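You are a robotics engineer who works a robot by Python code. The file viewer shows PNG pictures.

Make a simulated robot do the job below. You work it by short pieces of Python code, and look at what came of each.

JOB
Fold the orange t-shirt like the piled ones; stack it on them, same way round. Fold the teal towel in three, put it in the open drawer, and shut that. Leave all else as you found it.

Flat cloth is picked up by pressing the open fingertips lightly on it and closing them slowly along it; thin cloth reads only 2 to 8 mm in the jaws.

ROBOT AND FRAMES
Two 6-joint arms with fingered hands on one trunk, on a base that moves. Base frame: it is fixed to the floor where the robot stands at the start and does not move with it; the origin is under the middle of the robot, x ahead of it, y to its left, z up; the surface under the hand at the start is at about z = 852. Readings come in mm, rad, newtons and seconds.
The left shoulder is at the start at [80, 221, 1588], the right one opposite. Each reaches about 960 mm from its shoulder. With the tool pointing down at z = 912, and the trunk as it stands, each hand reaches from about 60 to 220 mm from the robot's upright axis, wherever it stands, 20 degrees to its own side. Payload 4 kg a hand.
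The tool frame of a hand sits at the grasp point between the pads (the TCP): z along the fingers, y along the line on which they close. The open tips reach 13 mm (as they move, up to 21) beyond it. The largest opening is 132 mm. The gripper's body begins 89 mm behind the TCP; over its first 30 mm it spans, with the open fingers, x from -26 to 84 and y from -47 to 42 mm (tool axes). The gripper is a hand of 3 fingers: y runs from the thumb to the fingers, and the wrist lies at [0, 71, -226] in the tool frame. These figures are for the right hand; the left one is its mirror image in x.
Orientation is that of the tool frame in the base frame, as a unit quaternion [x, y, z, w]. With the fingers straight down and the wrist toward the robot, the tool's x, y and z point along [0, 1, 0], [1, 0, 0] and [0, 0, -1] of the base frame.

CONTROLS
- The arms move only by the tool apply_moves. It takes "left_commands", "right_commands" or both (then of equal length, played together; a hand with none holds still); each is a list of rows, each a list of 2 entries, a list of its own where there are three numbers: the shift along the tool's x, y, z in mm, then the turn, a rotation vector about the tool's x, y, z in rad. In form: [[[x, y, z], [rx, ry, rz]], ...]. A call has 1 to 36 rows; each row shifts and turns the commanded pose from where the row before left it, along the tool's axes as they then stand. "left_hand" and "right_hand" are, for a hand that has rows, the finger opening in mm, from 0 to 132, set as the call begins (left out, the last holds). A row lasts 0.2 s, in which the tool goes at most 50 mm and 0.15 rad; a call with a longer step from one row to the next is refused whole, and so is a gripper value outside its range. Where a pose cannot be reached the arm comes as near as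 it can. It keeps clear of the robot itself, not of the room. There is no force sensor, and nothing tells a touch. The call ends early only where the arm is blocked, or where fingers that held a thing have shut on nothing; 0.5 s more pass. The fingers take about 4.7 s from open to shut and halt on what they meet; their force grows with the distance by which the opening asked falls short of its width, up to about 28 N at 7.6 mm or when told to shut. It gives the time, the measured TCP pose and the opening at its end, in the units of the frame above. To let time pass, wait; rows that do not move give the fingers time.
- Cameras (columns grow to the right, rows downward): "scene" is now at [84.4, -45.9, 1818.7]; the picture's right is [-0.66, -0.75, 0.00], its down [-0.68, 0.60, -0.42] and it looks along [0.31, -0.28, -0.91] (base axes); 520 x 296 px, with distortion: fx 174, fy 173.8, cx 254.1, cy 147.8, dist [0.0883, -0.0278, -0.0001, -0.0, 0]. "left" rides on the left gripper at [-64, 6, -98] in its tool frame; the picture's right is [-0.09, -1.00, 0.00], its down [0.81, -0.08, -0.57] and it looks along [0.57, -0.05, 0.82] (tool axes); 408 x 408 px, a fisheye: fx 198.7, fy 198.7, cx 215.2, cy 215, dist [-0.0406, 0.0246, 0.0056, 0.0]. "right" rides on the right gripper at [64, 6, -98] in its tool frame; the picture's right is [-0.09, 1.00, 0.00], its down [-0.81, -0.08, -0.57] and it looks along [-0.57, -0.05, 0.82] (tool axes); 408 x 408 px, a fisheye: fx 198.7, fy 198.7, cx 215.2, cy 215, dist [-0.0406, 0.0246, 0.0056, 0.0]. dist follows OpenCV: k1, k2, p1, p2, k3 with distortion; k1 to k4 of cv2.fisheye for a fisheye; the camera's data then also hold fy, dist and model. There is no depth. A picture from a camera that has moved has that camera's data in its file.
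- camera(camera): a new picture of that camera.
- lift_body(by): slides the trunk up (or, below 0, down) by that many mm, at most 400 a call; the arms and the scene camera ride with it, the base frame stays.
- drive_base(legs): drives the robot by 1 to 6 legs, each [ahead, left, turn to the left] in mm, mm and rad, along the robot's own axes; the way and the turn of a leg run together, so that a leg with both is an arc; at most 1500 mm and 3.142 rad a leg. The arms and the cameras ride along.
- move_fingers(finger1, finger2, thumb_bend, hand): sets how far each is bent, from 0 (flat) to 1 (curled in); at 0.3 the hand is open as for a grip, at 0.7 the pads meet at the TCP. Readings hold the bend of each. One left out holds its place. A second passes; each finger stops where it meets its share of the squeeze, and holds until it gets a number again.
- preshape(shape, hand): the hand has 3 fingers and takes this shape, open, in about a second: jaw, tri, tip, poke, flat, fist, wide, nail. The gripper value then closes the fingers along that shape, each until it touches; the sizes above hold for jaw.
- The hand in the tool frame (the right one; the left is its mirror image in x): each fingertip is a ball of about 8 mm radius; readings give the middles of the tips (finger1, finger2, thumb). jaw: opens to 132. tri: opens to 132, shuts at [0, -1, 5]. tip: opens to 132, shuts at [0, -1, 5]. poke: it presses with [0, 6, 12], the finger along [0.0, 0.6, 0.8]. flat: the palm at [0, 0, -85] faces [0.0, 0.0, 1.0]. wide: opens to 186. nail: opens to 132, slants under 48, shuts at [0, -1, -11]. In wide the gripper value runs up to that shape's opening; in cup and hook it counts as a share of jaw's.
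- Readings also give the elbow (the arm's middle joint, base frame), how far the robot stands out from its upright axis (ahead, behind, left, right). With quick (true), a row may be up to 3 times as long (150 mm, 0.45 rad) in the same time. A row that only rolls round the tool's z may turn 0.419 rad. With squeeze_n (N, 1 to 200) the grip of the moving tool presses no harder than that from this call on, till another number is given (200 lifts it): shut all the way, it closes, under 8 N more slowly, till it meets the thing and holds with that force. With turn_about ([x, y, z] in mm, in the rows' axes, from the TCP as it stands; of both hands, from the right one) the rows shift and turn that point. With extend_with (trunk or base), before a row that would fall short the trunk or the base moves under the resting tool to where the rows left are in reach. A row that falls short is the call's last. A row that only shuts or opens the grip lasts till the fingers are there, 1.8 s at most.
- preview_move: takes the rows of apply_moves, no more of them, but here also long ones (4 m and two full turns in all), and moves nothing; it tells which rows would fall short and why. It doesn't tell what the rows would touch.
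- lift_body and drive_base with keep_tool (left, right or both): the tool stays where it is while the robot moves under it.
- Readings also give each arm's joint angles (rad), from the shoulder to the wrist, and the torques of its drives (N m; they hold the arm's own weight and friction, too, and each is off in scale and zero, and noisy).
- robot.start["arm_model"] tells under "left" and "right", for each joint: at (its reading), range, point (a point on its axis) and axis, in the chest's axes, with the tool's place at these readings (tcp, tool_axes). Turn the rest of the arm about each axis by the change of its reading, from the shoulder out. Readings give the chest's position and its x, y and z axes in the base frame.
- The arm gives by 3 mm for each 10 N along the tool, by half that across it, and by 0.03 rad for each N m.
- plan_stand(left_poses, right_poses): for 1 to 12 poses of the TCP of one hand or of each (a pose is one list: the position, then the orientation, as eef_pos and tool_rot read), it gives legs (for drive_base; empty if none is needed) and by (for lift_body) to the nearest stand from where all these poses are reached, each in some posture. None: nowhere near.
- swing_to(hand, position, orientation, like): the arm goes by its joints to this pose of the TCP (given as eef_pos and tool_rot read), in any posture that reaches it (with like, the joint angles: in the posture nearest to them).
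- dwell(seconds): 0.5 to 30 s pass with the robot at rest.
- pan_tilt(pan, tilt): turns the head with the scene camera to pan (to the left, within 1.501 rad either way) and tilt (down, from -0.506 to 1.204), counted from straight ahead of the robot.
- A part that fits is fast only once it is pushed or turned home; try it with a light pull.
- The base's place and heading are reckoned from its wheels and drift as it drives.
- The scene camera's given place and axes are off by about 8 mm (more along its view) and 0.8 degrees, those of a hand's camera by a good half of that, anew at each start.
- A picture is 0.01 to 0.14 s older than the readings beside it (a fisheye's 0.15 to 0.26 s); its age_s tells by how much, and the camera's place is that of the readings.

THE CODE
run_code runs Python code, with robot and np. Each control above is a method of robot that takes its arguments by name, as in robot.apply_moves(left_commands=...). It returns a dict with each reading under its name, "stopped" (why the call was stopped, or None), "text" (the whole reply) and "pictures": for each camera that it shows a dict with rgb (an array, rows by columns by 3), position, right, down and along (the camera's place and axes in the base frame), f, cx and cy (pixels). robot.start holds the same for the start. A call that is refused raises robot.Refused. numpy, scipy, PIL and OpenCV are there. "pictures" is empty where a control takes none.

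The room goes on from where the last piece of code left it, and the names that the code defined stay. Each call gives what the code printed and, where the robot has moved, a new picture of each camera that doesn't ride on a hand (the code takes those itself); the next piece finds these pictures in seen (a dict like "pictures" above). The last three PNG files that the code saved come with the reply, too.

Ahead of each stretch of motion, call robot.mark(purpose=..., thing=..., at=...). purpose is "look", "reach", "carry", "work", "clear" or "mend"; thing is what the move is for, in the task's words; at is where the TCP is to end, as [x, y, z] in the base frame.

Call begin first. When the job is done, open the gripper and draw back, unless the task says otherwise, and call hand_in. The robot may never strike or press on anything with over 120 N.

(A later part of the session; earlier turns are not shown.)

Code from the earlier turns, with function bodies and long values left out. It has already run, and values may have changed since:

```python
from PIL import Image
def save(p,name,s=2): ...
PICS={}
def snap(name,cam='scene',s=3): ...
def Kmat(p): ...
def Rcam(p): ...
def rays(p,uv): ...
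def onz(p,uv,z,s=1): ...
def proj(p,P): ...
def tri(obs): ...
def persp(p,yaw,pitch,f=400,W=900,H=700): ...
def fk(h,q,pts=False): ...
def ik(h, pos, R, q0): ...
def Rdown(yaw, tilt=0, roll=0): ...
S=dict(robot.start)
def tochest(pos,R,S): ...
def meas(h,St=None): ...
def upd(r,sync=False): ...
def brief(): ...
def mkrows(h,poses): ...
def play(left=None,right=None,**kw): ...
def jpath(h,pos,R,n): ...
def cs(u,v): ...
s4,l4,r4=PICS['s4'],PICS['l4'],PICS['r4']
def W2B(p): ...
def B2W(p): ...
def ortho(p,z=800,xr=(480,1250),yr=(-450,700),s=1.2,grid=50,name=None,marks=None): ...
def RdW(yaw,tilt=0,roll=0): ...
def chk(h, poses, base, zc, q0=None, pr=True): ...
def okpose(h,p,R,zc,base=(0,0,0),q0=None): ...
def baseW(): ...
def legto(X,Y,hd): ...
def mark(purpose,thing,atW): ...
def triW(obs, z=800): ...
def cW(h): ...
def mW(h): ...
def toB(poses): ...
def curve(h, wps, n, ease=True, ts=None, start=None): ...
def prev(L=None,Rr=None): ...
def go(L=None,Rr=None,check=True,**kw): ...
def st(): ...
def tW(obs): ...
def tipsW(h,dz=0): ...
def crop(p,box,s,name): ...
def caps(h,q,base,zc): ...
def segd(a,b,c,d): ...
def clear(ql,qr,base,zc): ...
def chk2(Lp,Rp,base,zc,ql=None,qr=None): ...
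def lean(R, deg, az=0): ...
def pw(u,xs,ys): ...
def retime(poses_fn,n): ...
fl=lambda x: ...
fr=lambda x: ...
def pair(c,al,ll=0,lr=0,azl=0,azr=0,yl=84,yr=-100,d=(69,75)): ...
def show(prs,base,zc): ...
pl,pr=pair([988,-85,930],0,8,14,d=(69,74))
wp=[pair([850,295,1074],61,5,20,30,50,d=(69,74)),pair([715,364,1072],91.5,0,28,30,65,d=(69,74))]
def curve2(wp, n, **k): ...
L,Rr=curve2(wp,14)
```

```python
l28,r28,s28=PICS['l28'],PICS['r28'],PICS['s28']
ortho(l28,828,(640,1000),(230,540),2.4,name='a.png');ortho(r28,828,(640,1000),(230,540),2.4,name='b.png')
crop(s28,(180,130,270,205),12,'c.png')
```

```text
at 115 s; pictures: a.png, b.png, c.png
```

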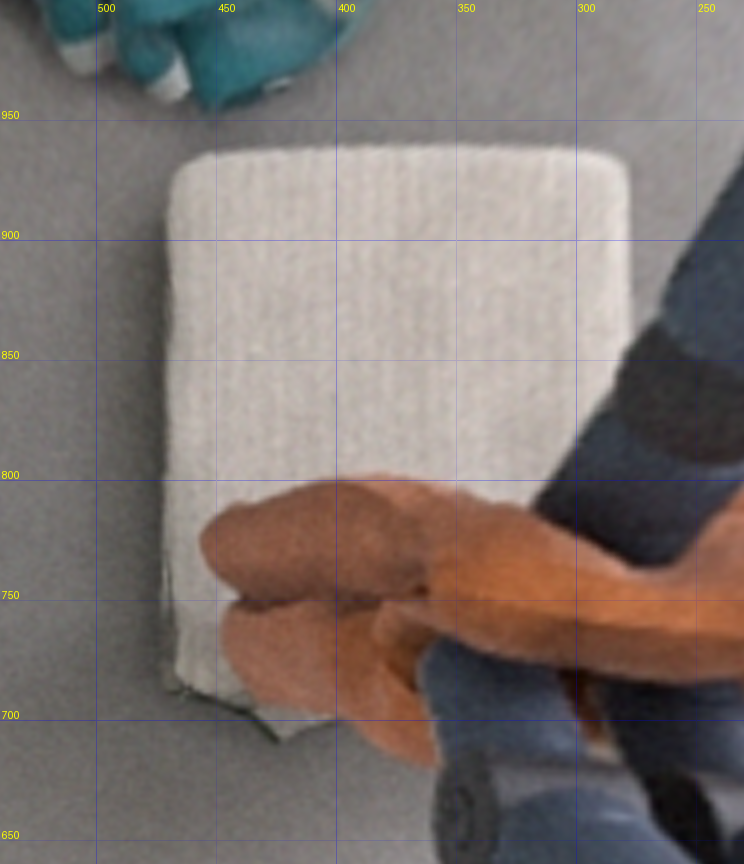

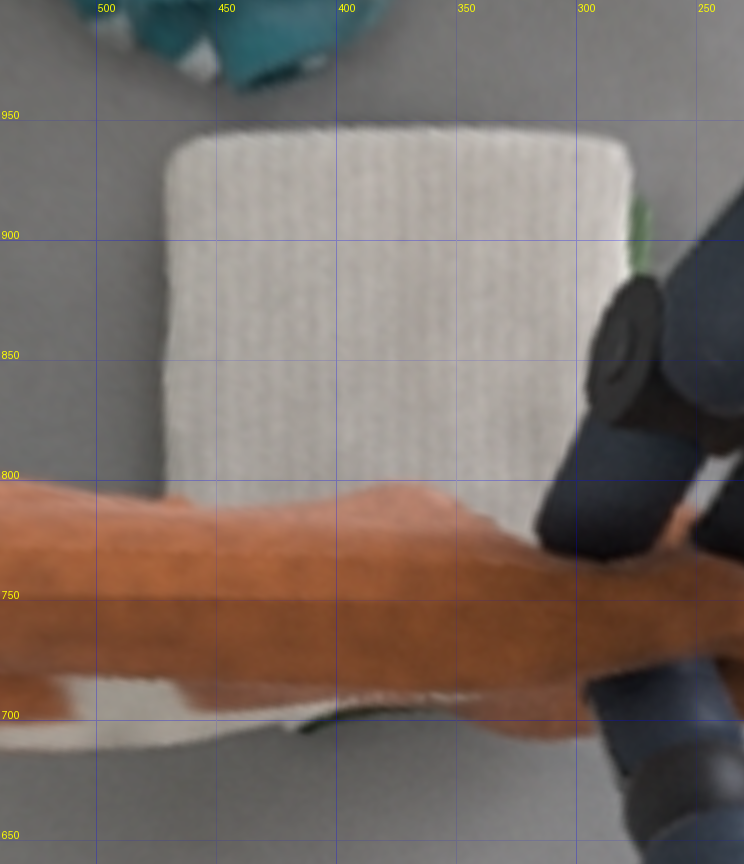

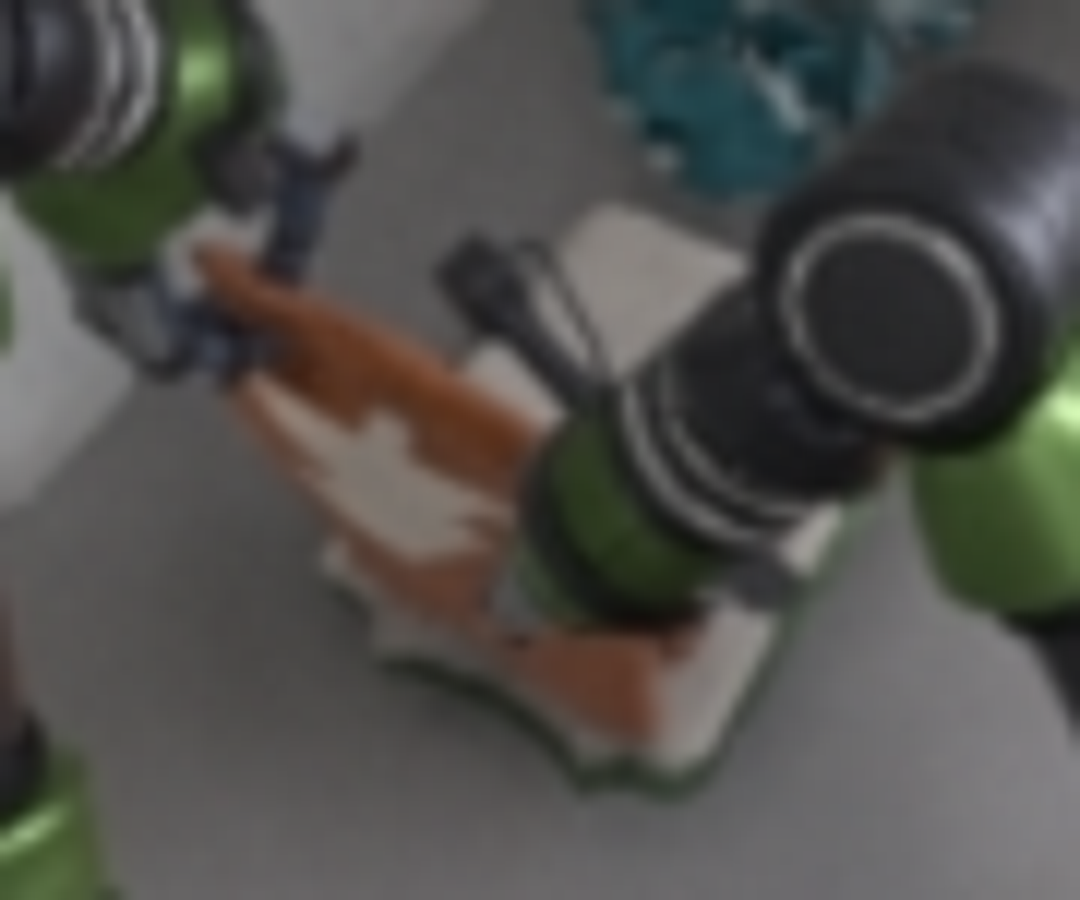

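```python
c2=lambda u,v:((u+.5)/12-.5+180,(v+.5)/12-.5+130)
print('hem R',tW([(r28,(493,410),2),(s28,c2(700,645),1)]))
print('shoulder R',tW([(r28,(385,395),2),(s28,c2(655,735),1)]))
print('tree',tW([(r28,(352,178),2),(l28,(424,497),2),(s28,c2(385,412),1)]))
for z in (850,870,890): print(z,B2W(onz(l28,[(503,240),(455,247)],z,2)))
```

```text
hem R (array([746.77, 272.28, 948.13]), [16.2, 16.2])
shoulder R (array([703.38, 289.54, 887.19]), [5.8, 5.8])
tree (array([ 713.67,  382.81, 1052.94]), [0.9, 2.9, 3.3])
850 [[770.77 459.42 850.  ]
 [732.73 451.55 850.  ]]
870 [[767.09 461.91 870.  ]
 [731.44 454.54 870.  ]]
890 [[763.41 464.4  890.  ]
 [730.15 457.52 890.  ]]
at 115 s; pictures: none, as the robot has not moved
```

```python
D=(71,72)
wp=[pair([655,374,1046],90,0,26,30,70,d=D),pair([676,374,1029],90,0,24,30,68,d=D),pair([732,374,1010],90,0,21,30,65,d=D),pair([792,374,970],90,0,16,30,60,d=D),pair([860,374,906],90,0,8,30,55,d=D),pair([897,374,864],90,0,4,30,55,d=D)]
L,Rr=curve2(wp,16,ts=[0,1.2,1.8,2.7,3.7,5.1,6.1])
a,b=chk2(L[1::2],Rr[1::2],baseW(),1452,S['left_joint angles'],S['right_joint angles'])
go(L,Rr); st()
l,r=snap('l29','left'),snap('r29','right'); p=snap('s29')
crop(p,(180,110,300,205),10,'s29.png')
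```

```text
[ 672.  441. 1062.] [ 0.21 -0.02  2.36  0.5  -1.79  2.57] 0 | [ 674.  298. 1062.] [-0.74  0.05  2.21  0.68 -1.85  1.59] 0 (68, 'lk', 'cam')
[ 655.  445. 1045.] [ 0.26 -0.07  2.36  0.53 -1.77  2.5 ] 0 | [ 655.  302. 1045.] [-0.78  0.03  2.18  0.68 -1.78  1.62] 0 (67, 'lk', 'cam')
[ 693.  445. 1023.] [ 0.18 -0.04  2.24  0.48 -1.67  2.51] 0 | [ 693.  302. 1023.] [-0.69  0.06  2.09  0.7  -1.83  1.55] 0 (60, 'lk', 'cam')
[754. 445. 998.] [ 0.07  0.05  2.06  0.43 -1.55  2.55] 0 | [754. 302. 998.] [-0.56  0.14  1.93  0.71 -1.89  1.44] 0 (52, 'lk', 'cam')
[808. 445. 957.] [-0.    0.13  1.84  0.39 -1.39  2.56] 0 | [808. 302. 957.] [-0.46  0.22  1.71  0.69 -1.91  1.33] 0 (43, 'lk', 'cam')
[850. 445. 917.] [-0.05  0.2   1.62  0.38 -1.24  2.54] 0 | [850. 302. 917.] [-0.4   0.32  1.46  0.66 -1.9   1.23] 0 (35, 'lk', 'cam')
[879. 445. 886.] [-0.08  0.26  1.45  0.38 -1.12  2.52] 0 | [879. 302. 886.] [-0.36  0.41  1.24  0.64 -1.87  1.15] 0 (30, 'lk', 'cam')
[897. 445. 864.] [-0.09  0.31  1.31  0.39 -1.04  2.51] 0 | [897. 302. 864.] [-0.33  0.48  1.06  0.62 -1.83  1.08] 0 (28, 'lk', 'cam')
preview [(35.3, 0.007), (35.3, 0.045)] every row is in reach
left W [896.12 444.63 865.  ] err [-0.88 -0.37  1.  ] roterr 0.003 w 7.2 tips [[-12.2, 3.1, 6.0], [12.1, 2.6, 4.4], [-0.3, -16.8, 2.1]] tip z [851.   852.59 854.95] 
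   q [-0.09  0.29  1.36  0.39 -1.05  2.51] tq [ 0.35 13.49  4.76  0.43  0.85 -0.31]
right W [895.29 301.46 865.1 ] err [-1.71 -0.54  1.1 ] roterr 0.006 w 9.5 tips [[12.0, 9.4, 3.6], [-12.5, 8.9, 3.0], [-0.1, -8.7, 1.4]] tip z [854.49 853.54 855.49] 
   q [-0.34  0.46  1.1   0.62 -1.84  1.1 ] tq [-0.27 15.6   5.33 -0.17 -0.25  0.06]
t 119.2 base [423.8   12.9   30.18] chest z 1452.3 stopped None
at 119 s; pictures: scene, l29.png, r29.png, s29.png
```

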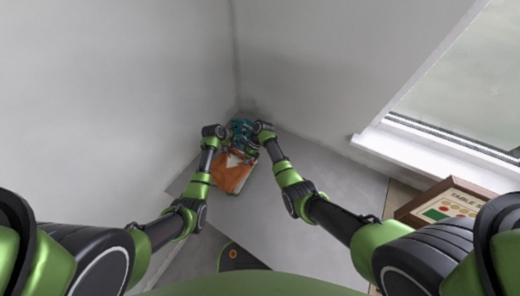

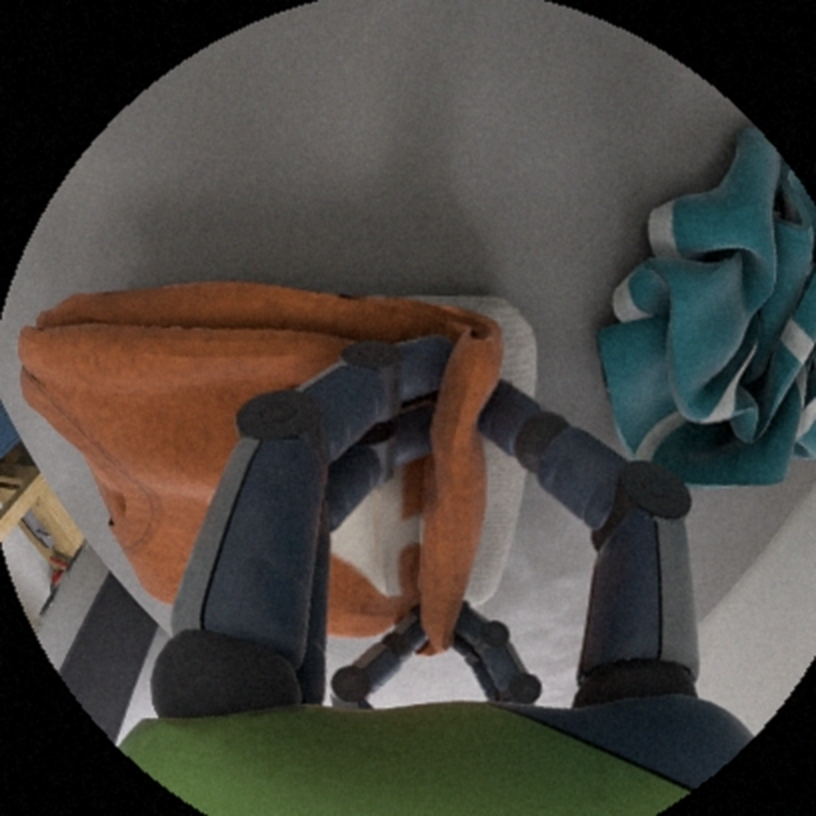

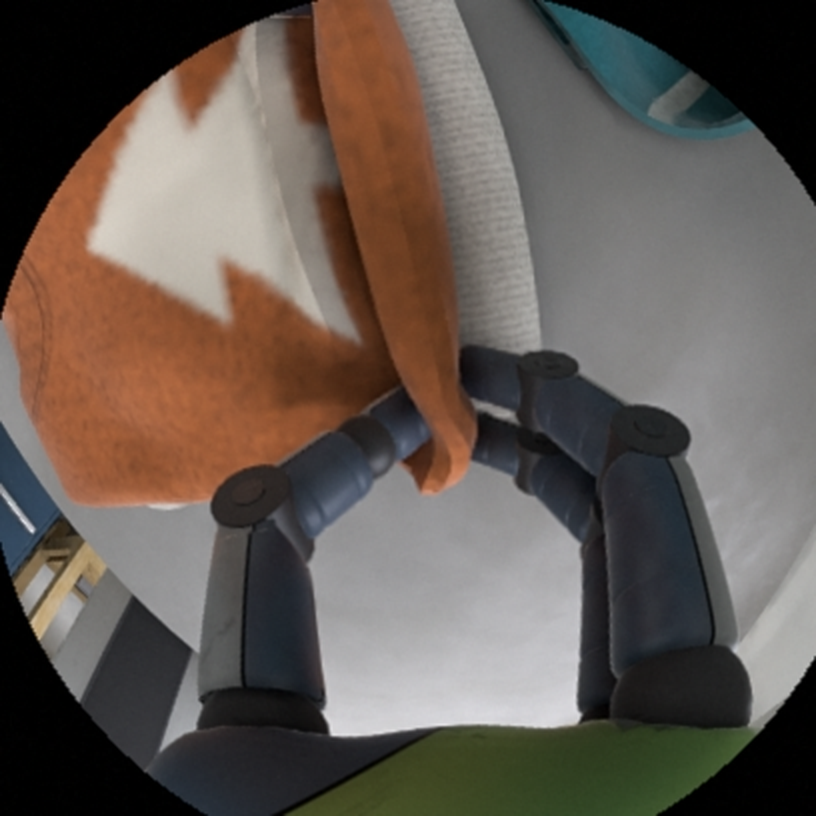

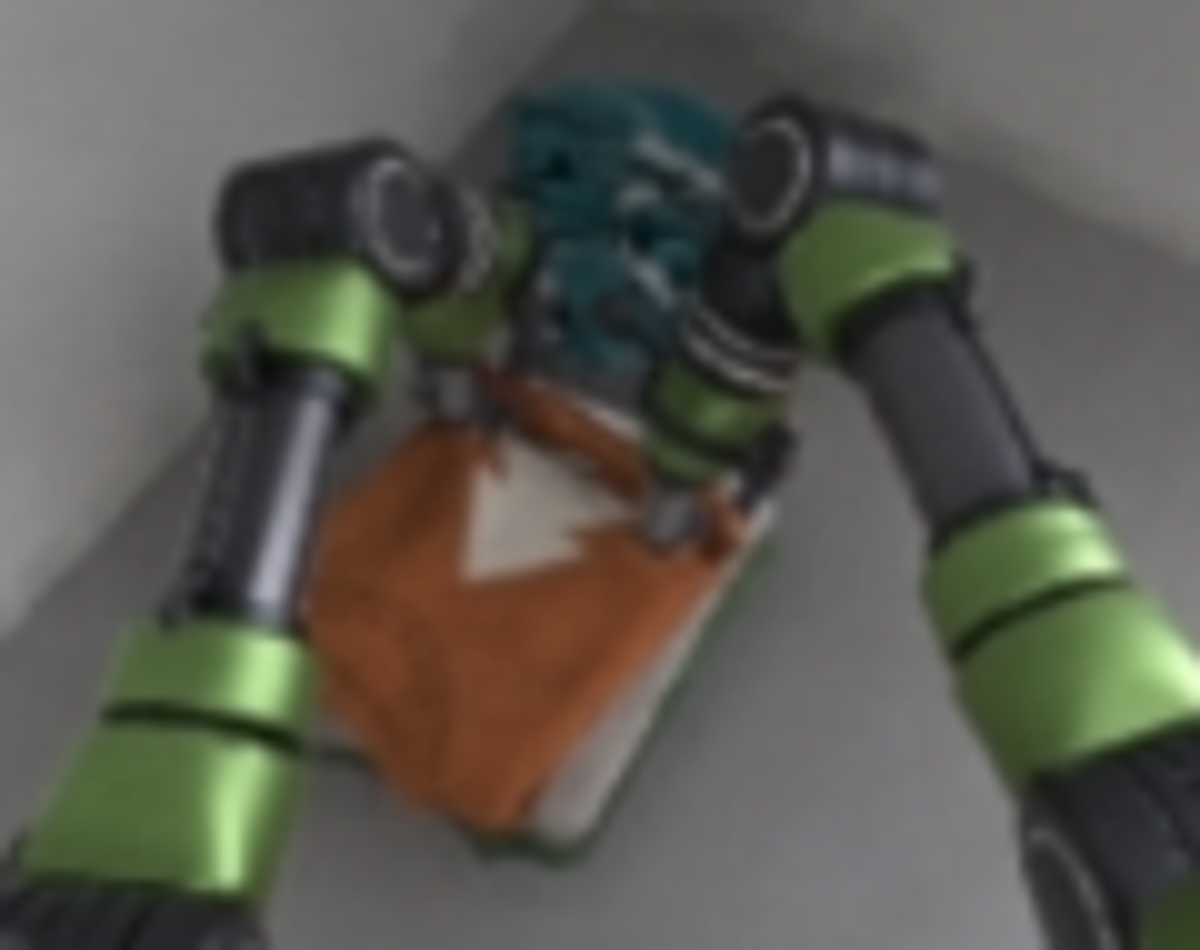

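```python
l29,r29,s29=PICS['l29'],PICS['r29'],PICS['s29']
ortho(l29,838,(640,1000),(230,540),2.4,name='a.png');ortho(r29,838,(640,1000),(230,540),2.4,name='b.png');ortho(s29,838,(640,1000),(230,540),2.4,name='c.png')
```

```text
at 119 s; pictures: a.png, b.png, c.png
```

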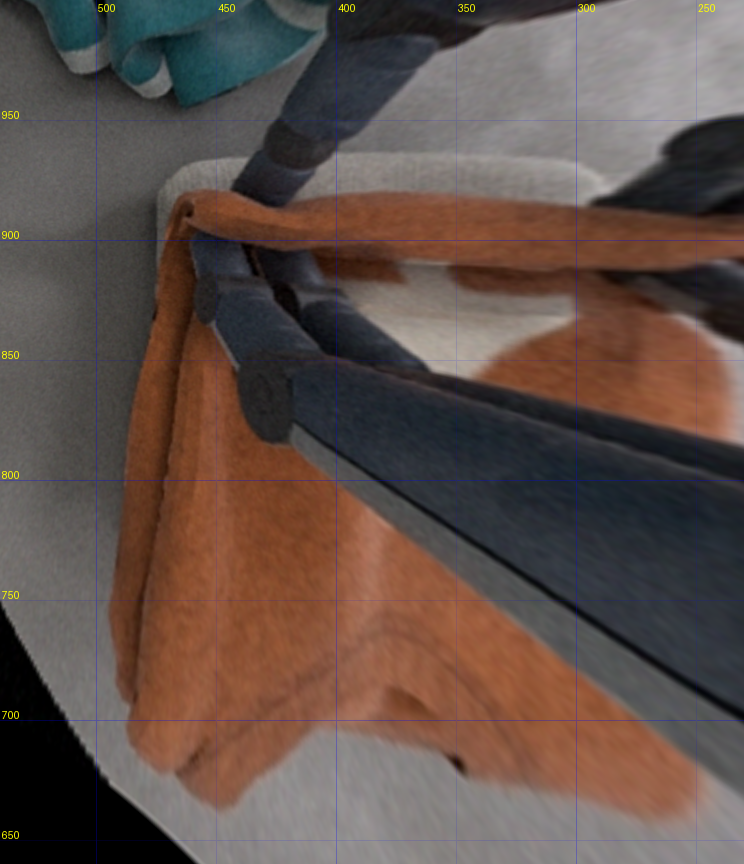

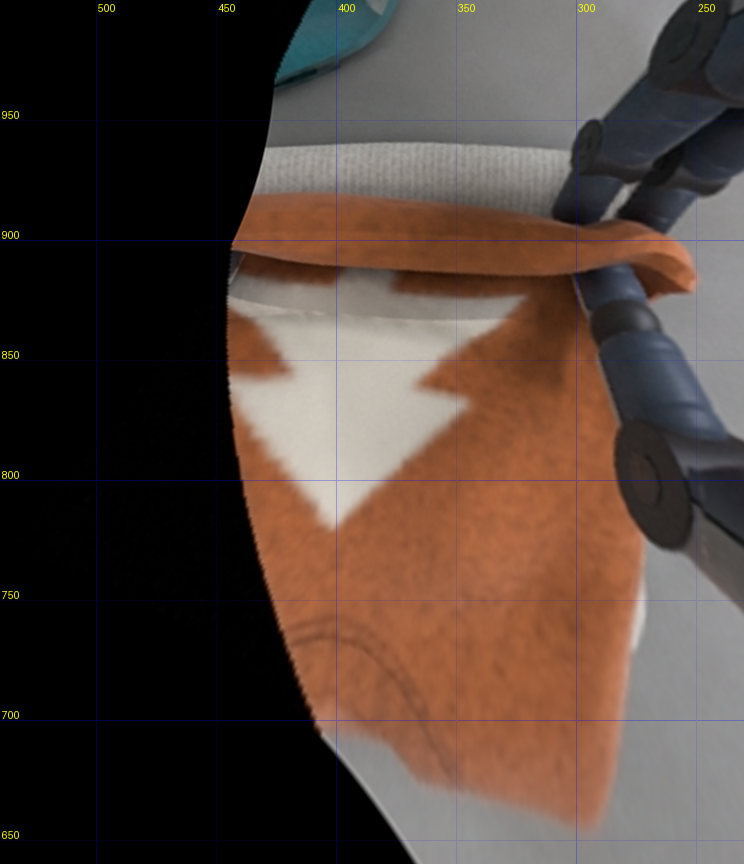

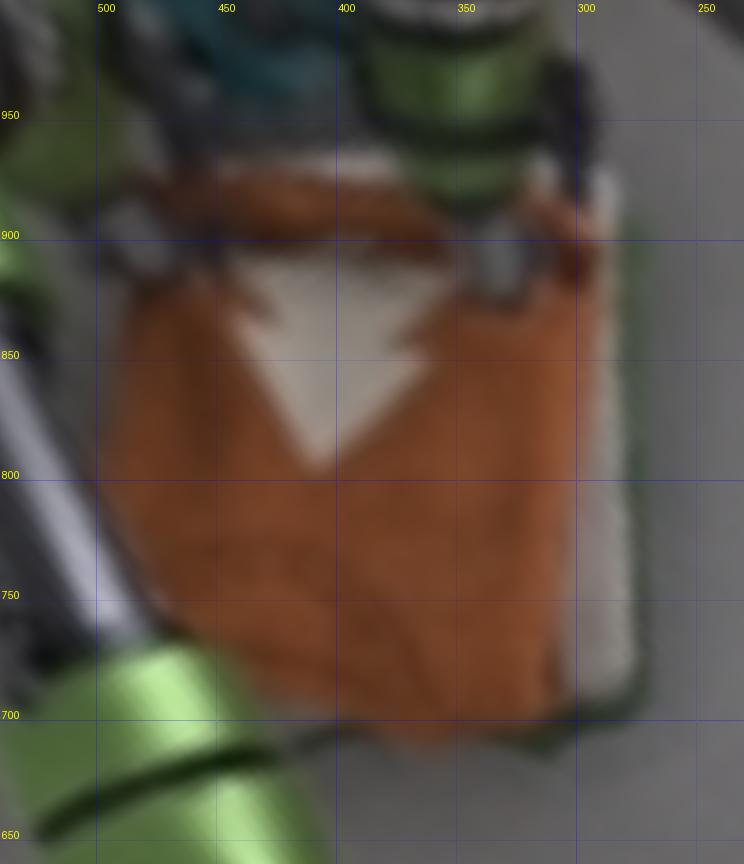

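```python
wp=[pair([903,365,866],96,0,4,30,55,d=D),pair([907,365,858],98,0,3,30,55,d=D)]
L,Rr=curve2(wp,6,ts=[0,2,3])
go(L,Rr); st()
l,r=snap('l30','left'),snap('r30','right'); p=snap('s30')
ortho(l,848,(640,1000),(230,540),2.4,name='a.png');ortho(r,848,(640,1000),(230,540),2.4,name='b.png');ortho(p,848,(640,1000),(230,540),2.4,name='c.png')
```

```text
preview [(4.1, 0.032), (5.1, 0.032)] every row is in reach
left W [896.8  435.82 862.3 ] err [-0.32  0.51  4.3 ] roterr 0.007 w 7.2 tips [[-12.2, 3.1, 6.0], [12.1, 2.6, 4.4], [-0.3, -16.8, 2.1]] tip z [848.33 849.84 852.29] 
   q [-0.12  0.27  1.38  0.28 -0.99  2.69] tq [-1.06  9.37  0.76  0.14  0.2  -0.1 ]
right W [914.2  293.37 861.7 ] err [-2.83 -0.33  3.7 ] roterr 0.004 w 9.6 tips [[12.0, 9.4, 3.6], [-12.5, 8.9, 3.0], [-0.1, -8.7, 1.4]] tip z [850.86 850.39 852.07] 
   q [-0.32  0.53  0.98  0.56 -1.9   0.94] tq [ 1.49 14.43  3.68 -1.16  0.07  0.19]
t 120.9 base [423.8   12.9   30.18] chest z 1452.4 stopped None
at 121 s; pictures: scene, a.png, b.png, c.png
```

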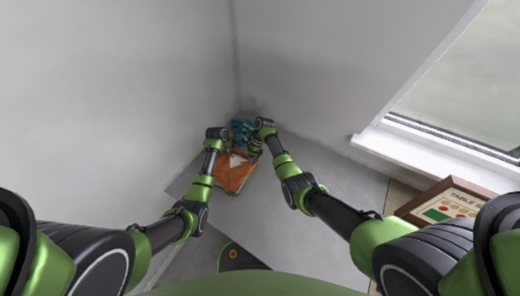

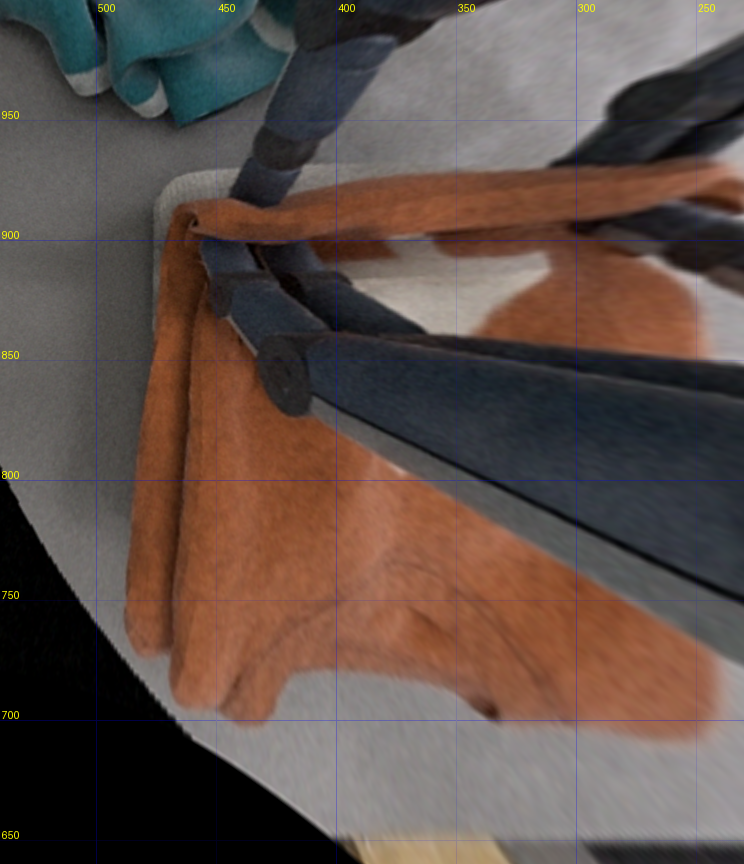

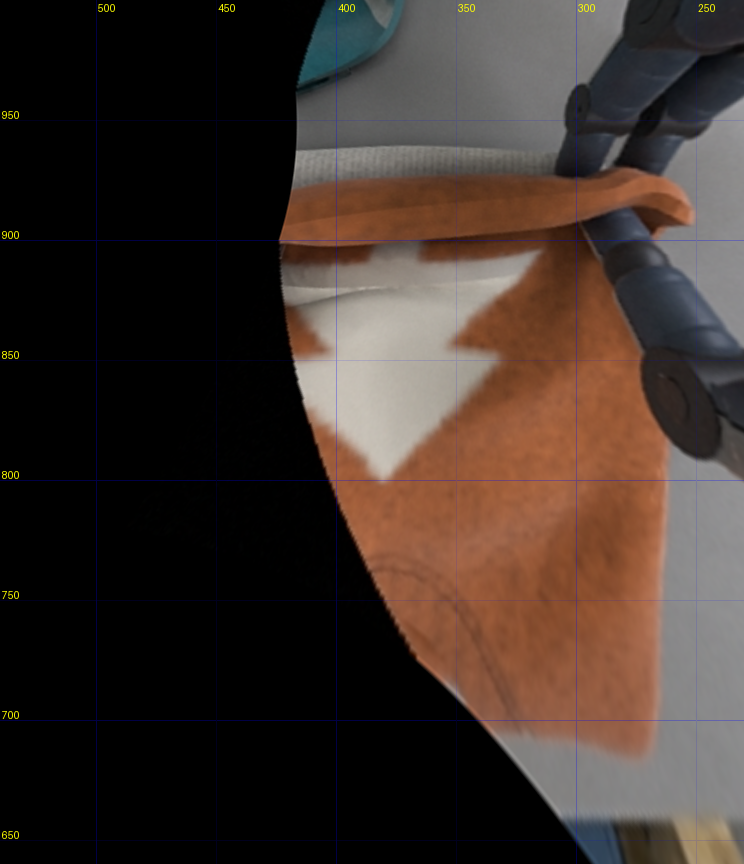

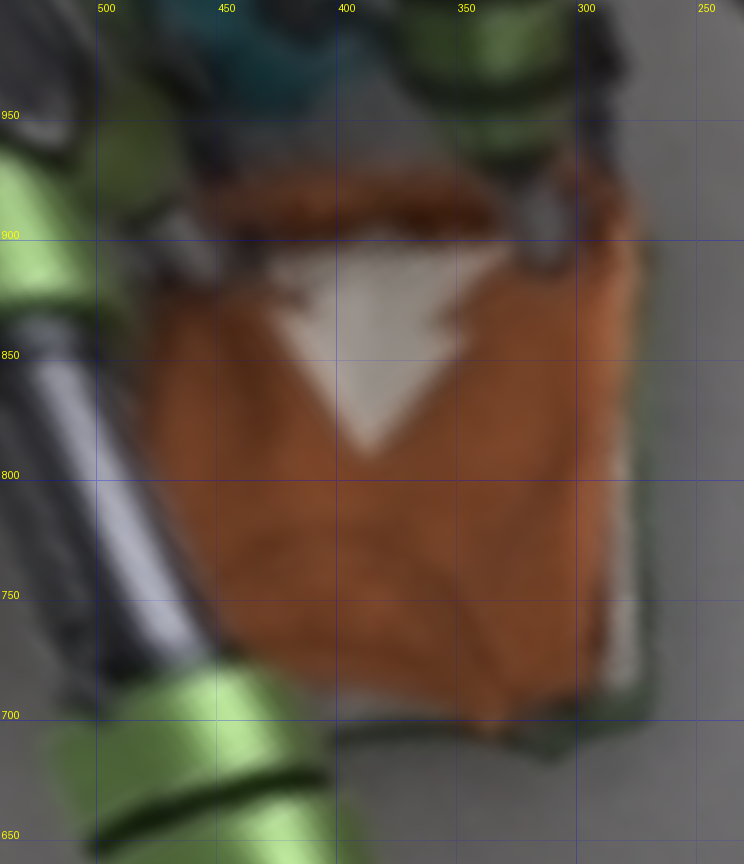

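```python
mark('clear','orange t-shirt',[930,440,970])
wp=[pair([915,365,868],97,0,4,30,55,d=D),pair([938,366,872],95,0,8,30,55,d=D),pair([945,367,900],93,0,12,30,55,d=D),pair([925,365,975],90,0,22,30,55,d=(80,90))]
L,Rr=curve2(wp,15,ts=[0,4,7,9,14])
a,b=chk2(L[1::2],Rr[1::2],baseW(),1452,S['left_joint angles'],S['right_joint angles'])
go(L,Rr,left_hand=34,right_hand=34); st()
l,r=snap('l31','left'),snap('r31','right'); p=snap('s31')
ortho(l,848,(640,1000),(230,540),2.4,name='a.png');ortho(r,848,(640,1000),(230,540),2.4,name='b.png');save(l,'c.png')
```

```text
[898. 437. 862.] [-0.12  0.29  1.33  0.28 -0.99  2.69] 0 | [918. 292. 862.] [-0.3   0.54  0.95  0.55 -1.89  0.92] 0 (30, 'lk', 'cam')
[903. 439. 866.] [-0.12  0.31  1.33  0.29 -1.    2.68] 0 | [922. 290. 866.] [-0.29  0.54  0.98  0.56 -1.9   0.93] 0 (34, 'lk', 'cam')
[915. 441. 869.] [-0.13  0.35  1.28  0.3  -0.99  2.66] 0 | [932. 288. 869.] [-0.27  0.53  1.01  0.56 -1.89  0.92] 0 (39, 'lk', 'cam')
[935. 444. 877.] [-0.13  0.41  1.21  0.32 -0.99  2.63] 0 | [947. 287. 877.] [-0.25  0.5   1.07  0.57 -1.87  0.91] 0 (47, 'lk', 'cam')
[941. 447. 912.] [-0.13  0.43  1.28  0.33 -1.09  2.62] 0 | [948. 286. 912.] [-0.24  0.43  1.27  0.61 -1.91  0.97] 0 (58, 'lk', 'cam')
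[938. 447. 942.] [-0.12  0.43  1.37  0.33 -1.18  2.63] 0 | [941. 282. 942.] [-0.23  0.37  1.45  0.64 -1.93  1.01] 0 (68, 'lk', 'cam')
[930. 446. 966.] [-0.12  0.42  1.45  0.33 -1.26  2.63] 0 | [930. 277. 966.] [-0.23  0.32  1.59  0.67 -1.95  1.05] 0 (77, 'lk', 'cam')
preview [(20.1, 0.02), (19.3, 0.045)] every row is in reach
left W [925.07 445.25 974.6 ] err [ 0.07  0.25 -0.4 ] roterr 0.005 w 34.6 tips [[-11.6, 25.3, 4.9], [12.3, 24.6, 4.7], [-0.3, -26.0, 3.7]] tip z [961.63 961.78 963.  ] 
   q [-0.11  0.39  1.53  0.34 -1.3   2.63] tq [-0.25 15.57  4.94  0.33  0.39 -0.23]
right W [924.61 274.95 974.5 ] err [-0.39 -0.05 -0.5 ] roterr 0.006 w 33.9 tips [[11.6, 26.5, 5.9], [-13.1, 24.6, 4.3], [0.3, -26.5, 3.4]] tip z [969.03 961.95 959.31] 
   q [-0.25  0.28  1.67  0.67 -1.96  1.08] tq [-1.42 13.85  6.18  0.25  0.1  -0.1 ]
t 125.0 base [423.89  12.93  30.18] chest z 1452.2 stopped None
at 125 s; pictures: scene, a.png, b.png, c.png
```

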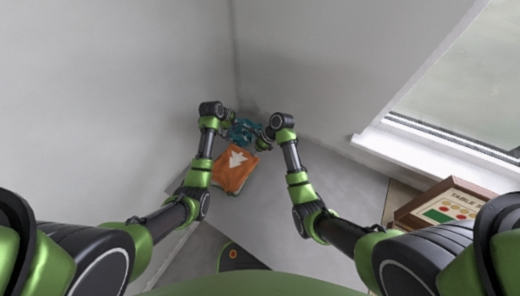

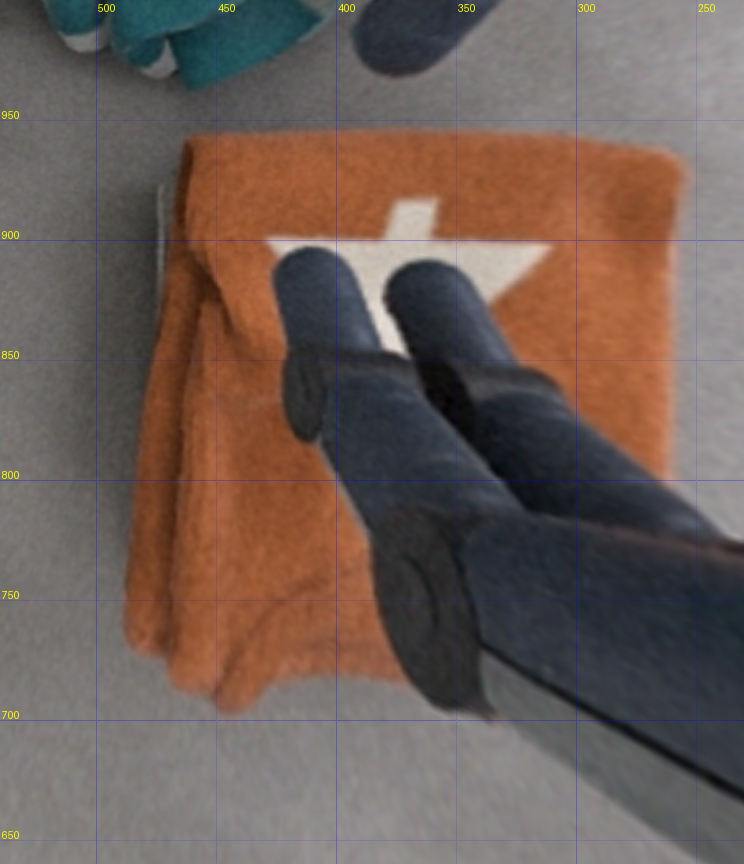

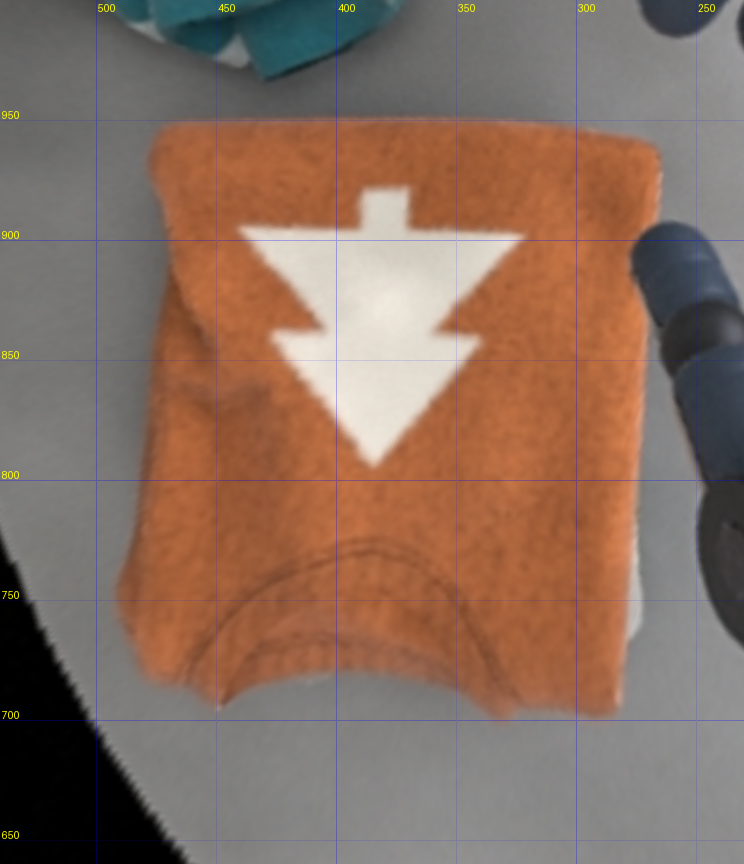

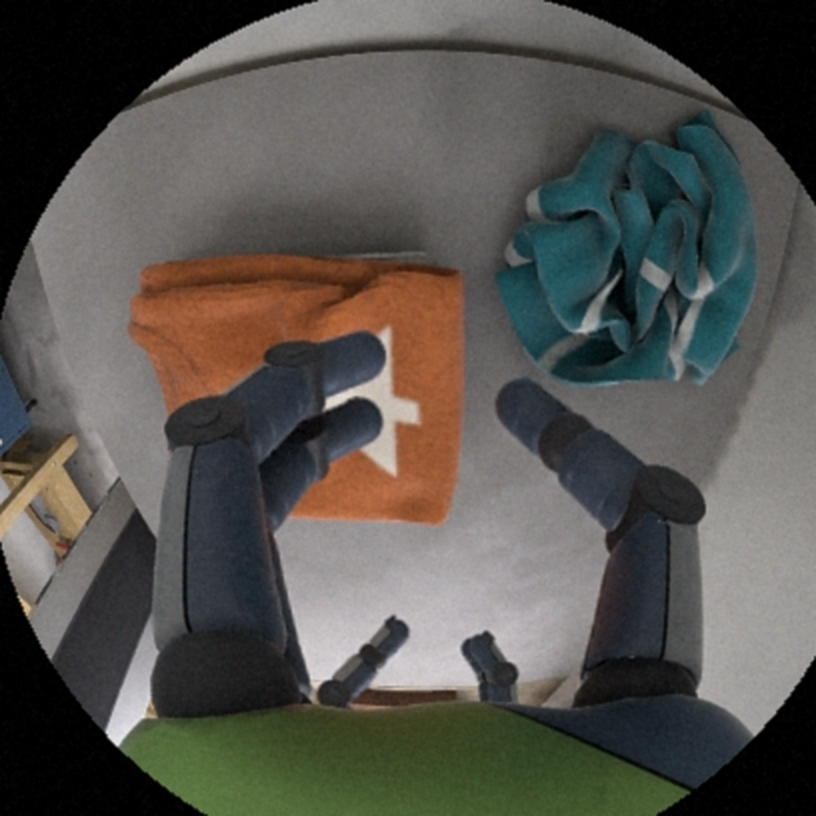

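```python
l31,r31=PICS['l31'],PICS['r31']
def gam(name,g=0.7):
    a=np.array(Image.open(name)).astype(float)/255; Image.fromarray((255*a**g).astype(np.uint8)).save(name)
ortho(l31,820,(940,1240),(350,640),3.3,name='a.png');ortho(r31,820,(940,1240),(350,640),3.3,name='b.png');ortho(r28,820,(940,1240),(350,640),3.3,name='c.png')
for n_ in 'abc': gam(n_+'.png')
```

```text
at 125 s; pictures: a.png, b.png, c.png
```

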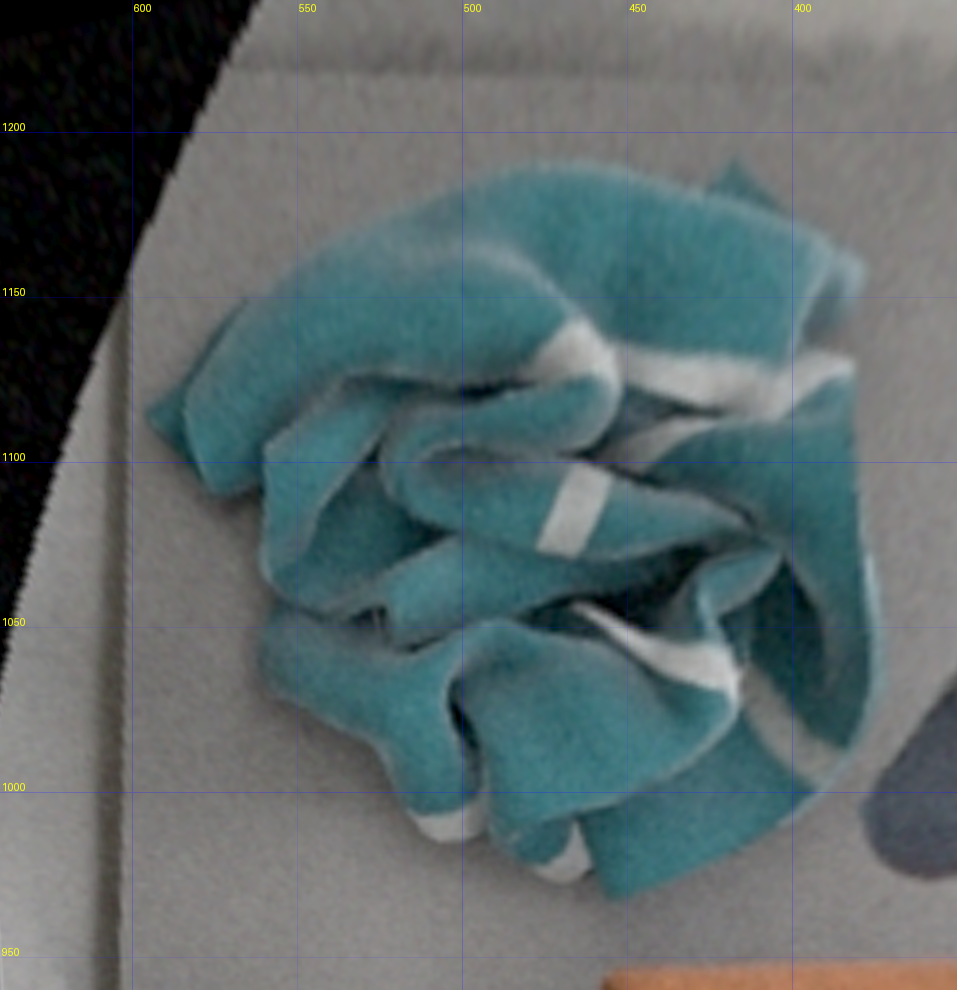

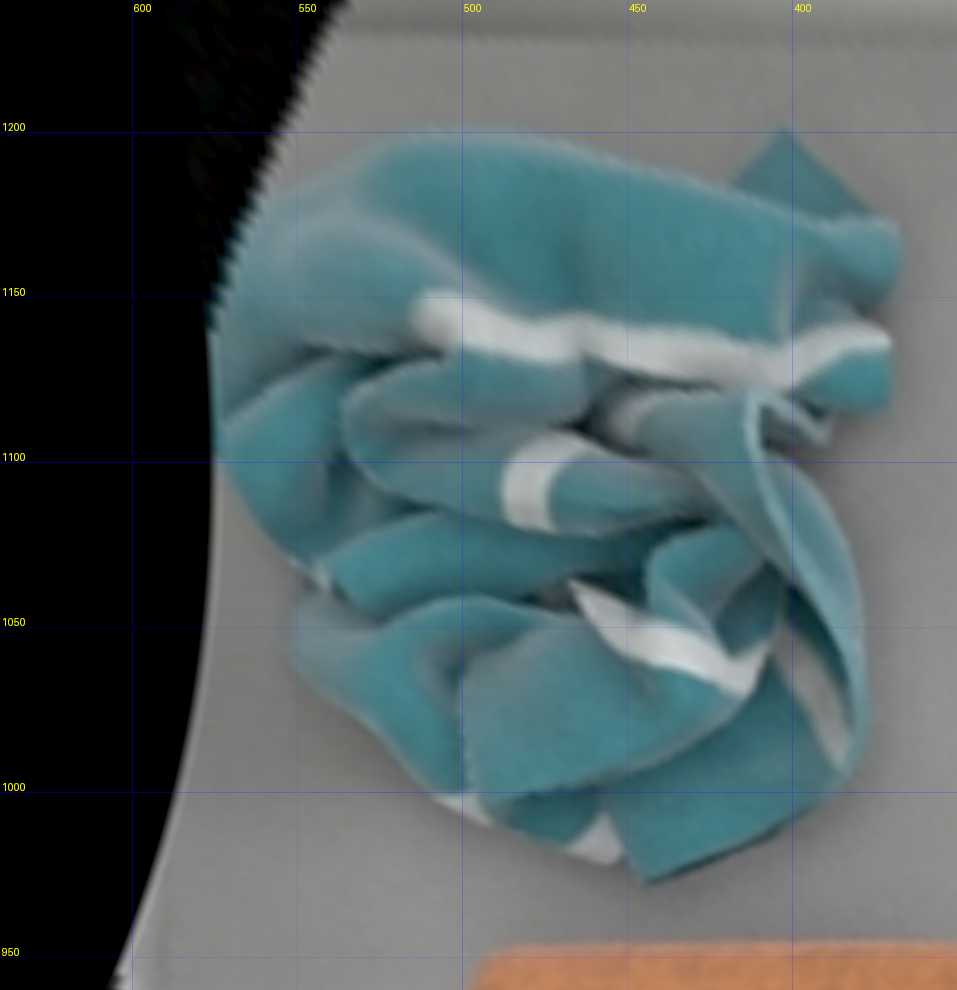

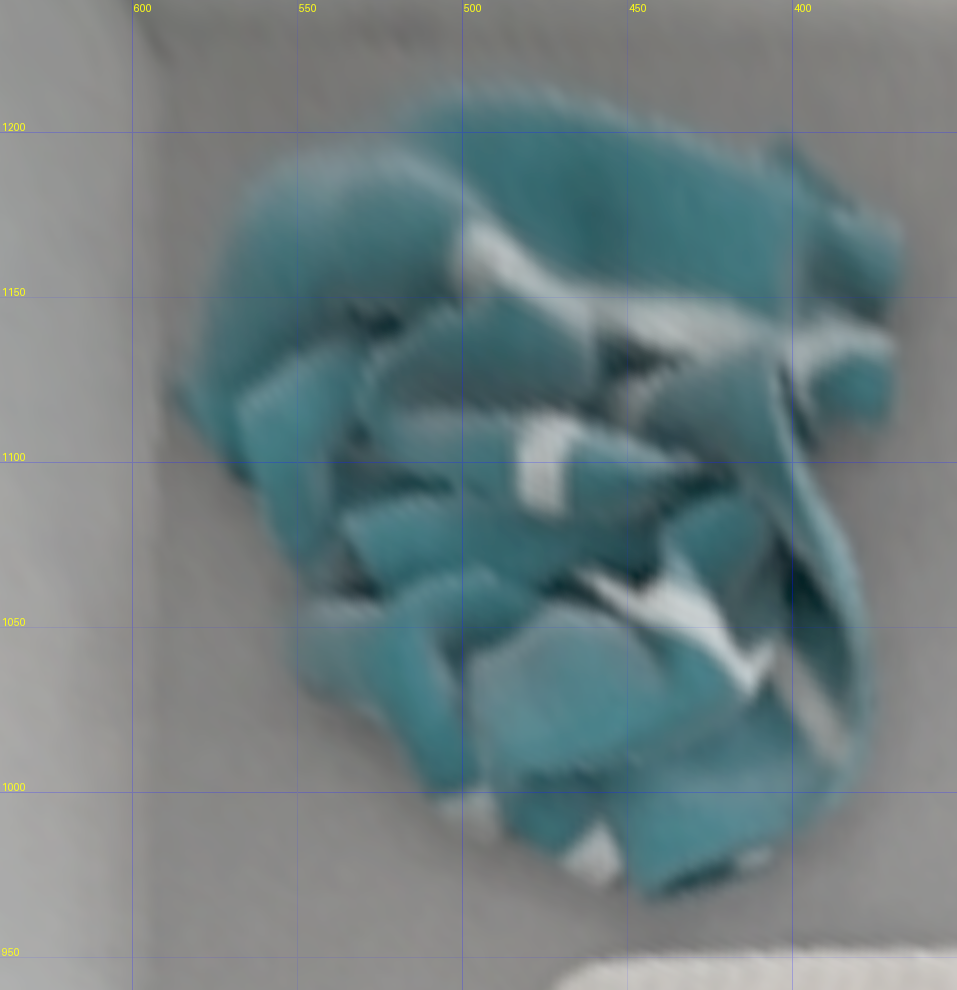

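```python
print('A',triW([(l31,(968,455)),(r31,(973,445)),(r28,(968,443))],820))
print('B',triW([(l31,(1192,417)),(r31,(1202,403)),(r28,(1196,402))],820))
print('farfold tip',triW([(l31,(1158,379)),(r31,(1168,368)),(r28,(1170,367))],820))
print('stripe end',triW([(l31,(1128,382)),(r31,(1136,371)),(r28,(1133,370))],820))
print('stripe top',triW([(l31,(1137,468)),(r31,(1146,505)),(r28,(1168,495))],820))
print('stripe near',triW([(l31,(1032,418)),(r31,(1031,415)),(r28,(1033,413))],820))
print('stripe A',triW([(l31,(1005,388)),(r31,(1007,384))],820))
print('loop',triW([(l31,(975,470)),(r31,(980,458)),(r28,(973,457))],820))
# room corner: intersect plan-view rays
def plan_inter(obs):
    A=np.zeros((2,2));b=np.zeros(2)
    for p,uv,s in obs:
        d=B2W(rays(p,(np.array(uv,float)+.5)/s-.5)[0])[:2]; d/=np.linalg.norm(d); o=B2W(p['position'])[:2]
        M=np.eye(2)-np.outer(d,d); A+=M;b+=M@o
    return np.linalg.solve(A,b)
print(plan_inter([(s28,(702,100),3),(s4,(478,100),3),(PICS['s21'],(285,100),3),(PICS['s10'],(365,100),3)]))
print('wall/floor left',B2W(onz(l28,[(245,163),(100,200)],0,2)))
save(PICS['l29'],'a.png',3); gam('a.png',0.6)
```

```text
A (array([973.73, 450.07, 808.39]), [4.3, 1.8, 3.6])
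B (array([1217.98,  408.25,  801.28]), [4.3, 2.8, 2.3])
farfold tip (array([1175.52,  369.92,  809.77]), [6.2, 1.5, 4.9])
stripe end (array([1143.46,  373.29,  807.7 ]), [4.5, 2.0, 2.8])
stripe top (array([1108.37,  472.82,  862.55]), [5.6, 1.2, 4.4])
stripe near (array([1033.63,  415.59,  816.96]), [1.2, 1.5, 2.5])
stripe A (array([1007.6 ,  385.42,  815.01]), [1.0, 1.0])
loop (array([981.59, 465.56, 805.13]), [4.1, 1.9, 3.1])
[1303.95  639.59]
wall/floor left [[ 167.89  632.76    0.  ]
 [-441.67  650.61    0.  ]]
at 125 s; pictures: a.png
```

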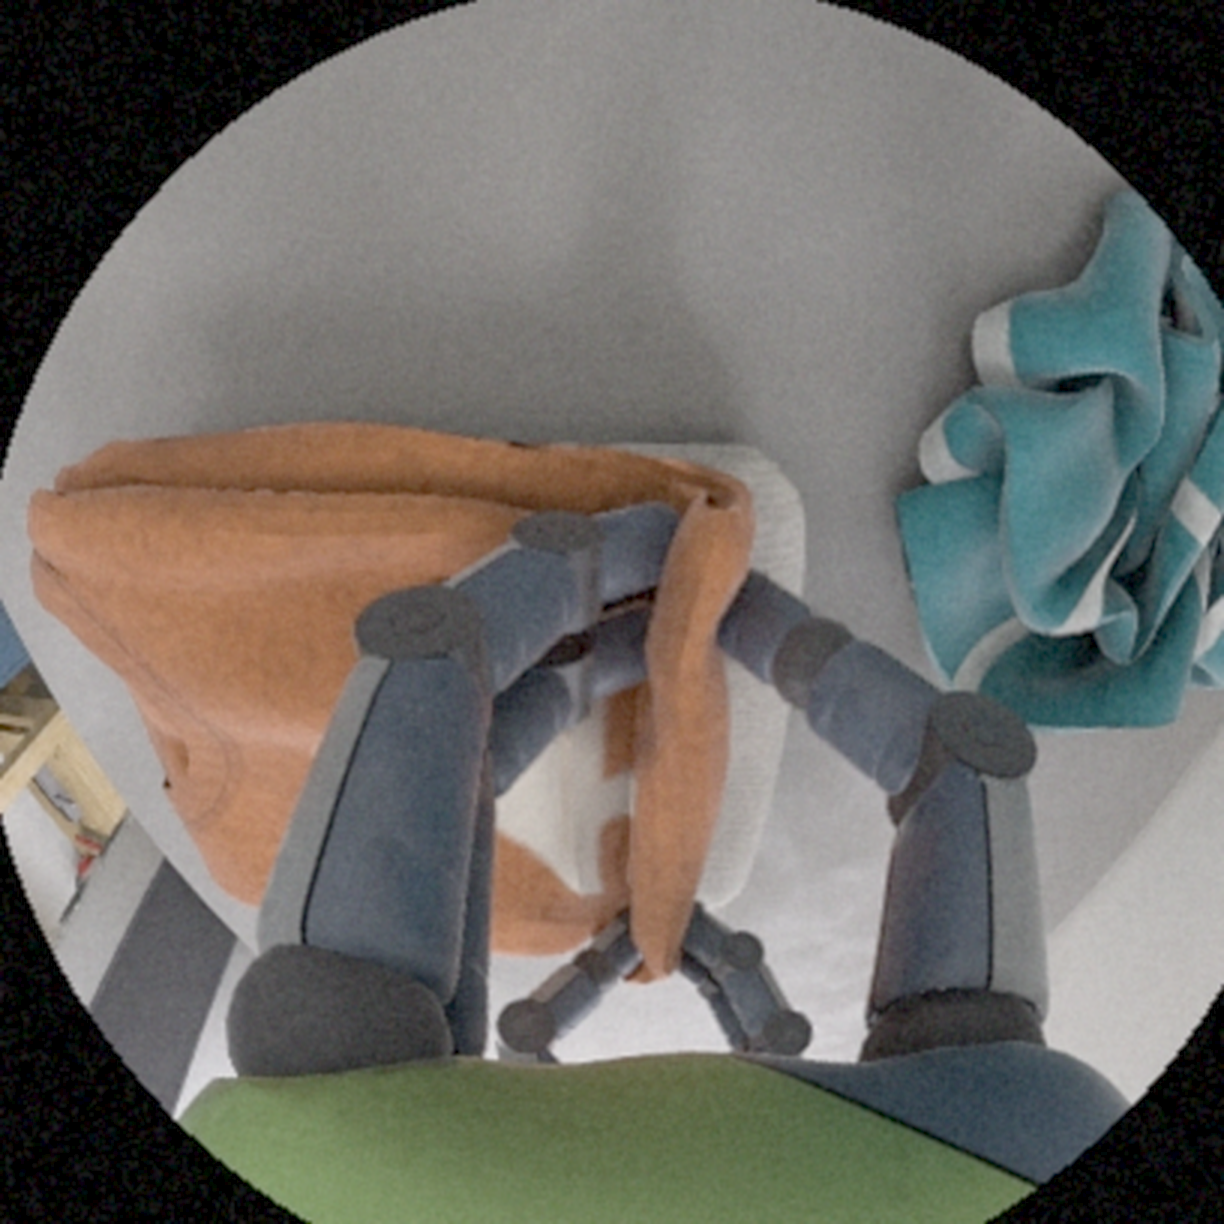

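```python
mark('reach','teal towel',[992,432,814])
leg=legto(465,212,0); print(leg)
upd(robot.drive_base(legs=[leg]),True); st()
upd(robot.lift_body(by=-75),True); st()
l,r=snap('l32','left'),snap('r32','right'); p=snap('s32')
ortho(l,808,(940,1260),(330,640),3.1,name='a.png');ortho(r,808,(940,1260),(330,640),3.1,name='b.png');save(l,'c.png')
for n_ in 'abc': gam(n_+'.png')
```

```text
[92.57696554377912, 183.61819005392758, -0.526700020326957]
left W [1117.14  329.08  973.8 ] err [0. 0. 0.] roterr 0.0 w 34.6 tips [[-11.6, 25.3, 4.9], [12.3, 24.6, 4.7], [-0.3, -26.0, 3.7]] tip z [960.84 961.1  962.13] 
   q [-0.11  0.39  1.53  0.34 -1.3   2.64] tq [-0.22 15.07  4.93  0.41  0.29 -0.18]
right W [1031.9  182.3  974.3] err [0. 0. 0.] roterr 0.0 w 33.9 tips [[11.6, 26.5, 5.9], [-13.1, 24.6, 4.3], [0.3, -26.5, 3.4]] tip z [968.86 961.79 959.07] 
   q [-0.25  0.28  1.67  0.67 -1.96  1.08] tq [-1.31 12.8   6.67  0.41 -0.1   0.05]
t 127.5 base [464.89 207.01   0.09] chest z 1452.1 stopped None
left W [1116.85  328.68  899.9 ] err [0. 0. 0.] roterr 0.0 w 34.6 tips [[-11.6, 25.3, 4.9], [12.3, 24.6, 4.7], [-0.3, -26.0, 3.7]] tip z [886.89 887.12 888.3 ] 
   q [-0.11  0.39  1.53  0.34 -1.3   2.64] tq [ 0.13 15.5   5.36  0.35  0.31 -0.12]
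right W [1031.77  182.05  900.3 ] err [0. 0. 0.] roterr 0.0 w 33.9 tips [[11.6, 26.5, 5.9], [-13.1, 24.6, 4.3], [0.3, -26.5, 3.4]] tip z [894.87 887.73 885.11] 
   q [-0.25  0.29  1.67  0.67 -1.96  1.08] tq [-1.28 13.67  6.59  0.37  0.05  0.01]
t 128.9 base [464.79 206.98   0.09] chest z 1377.5 stopped None
at 129 s; pictures: scene, a.png, b.png, c.png
```

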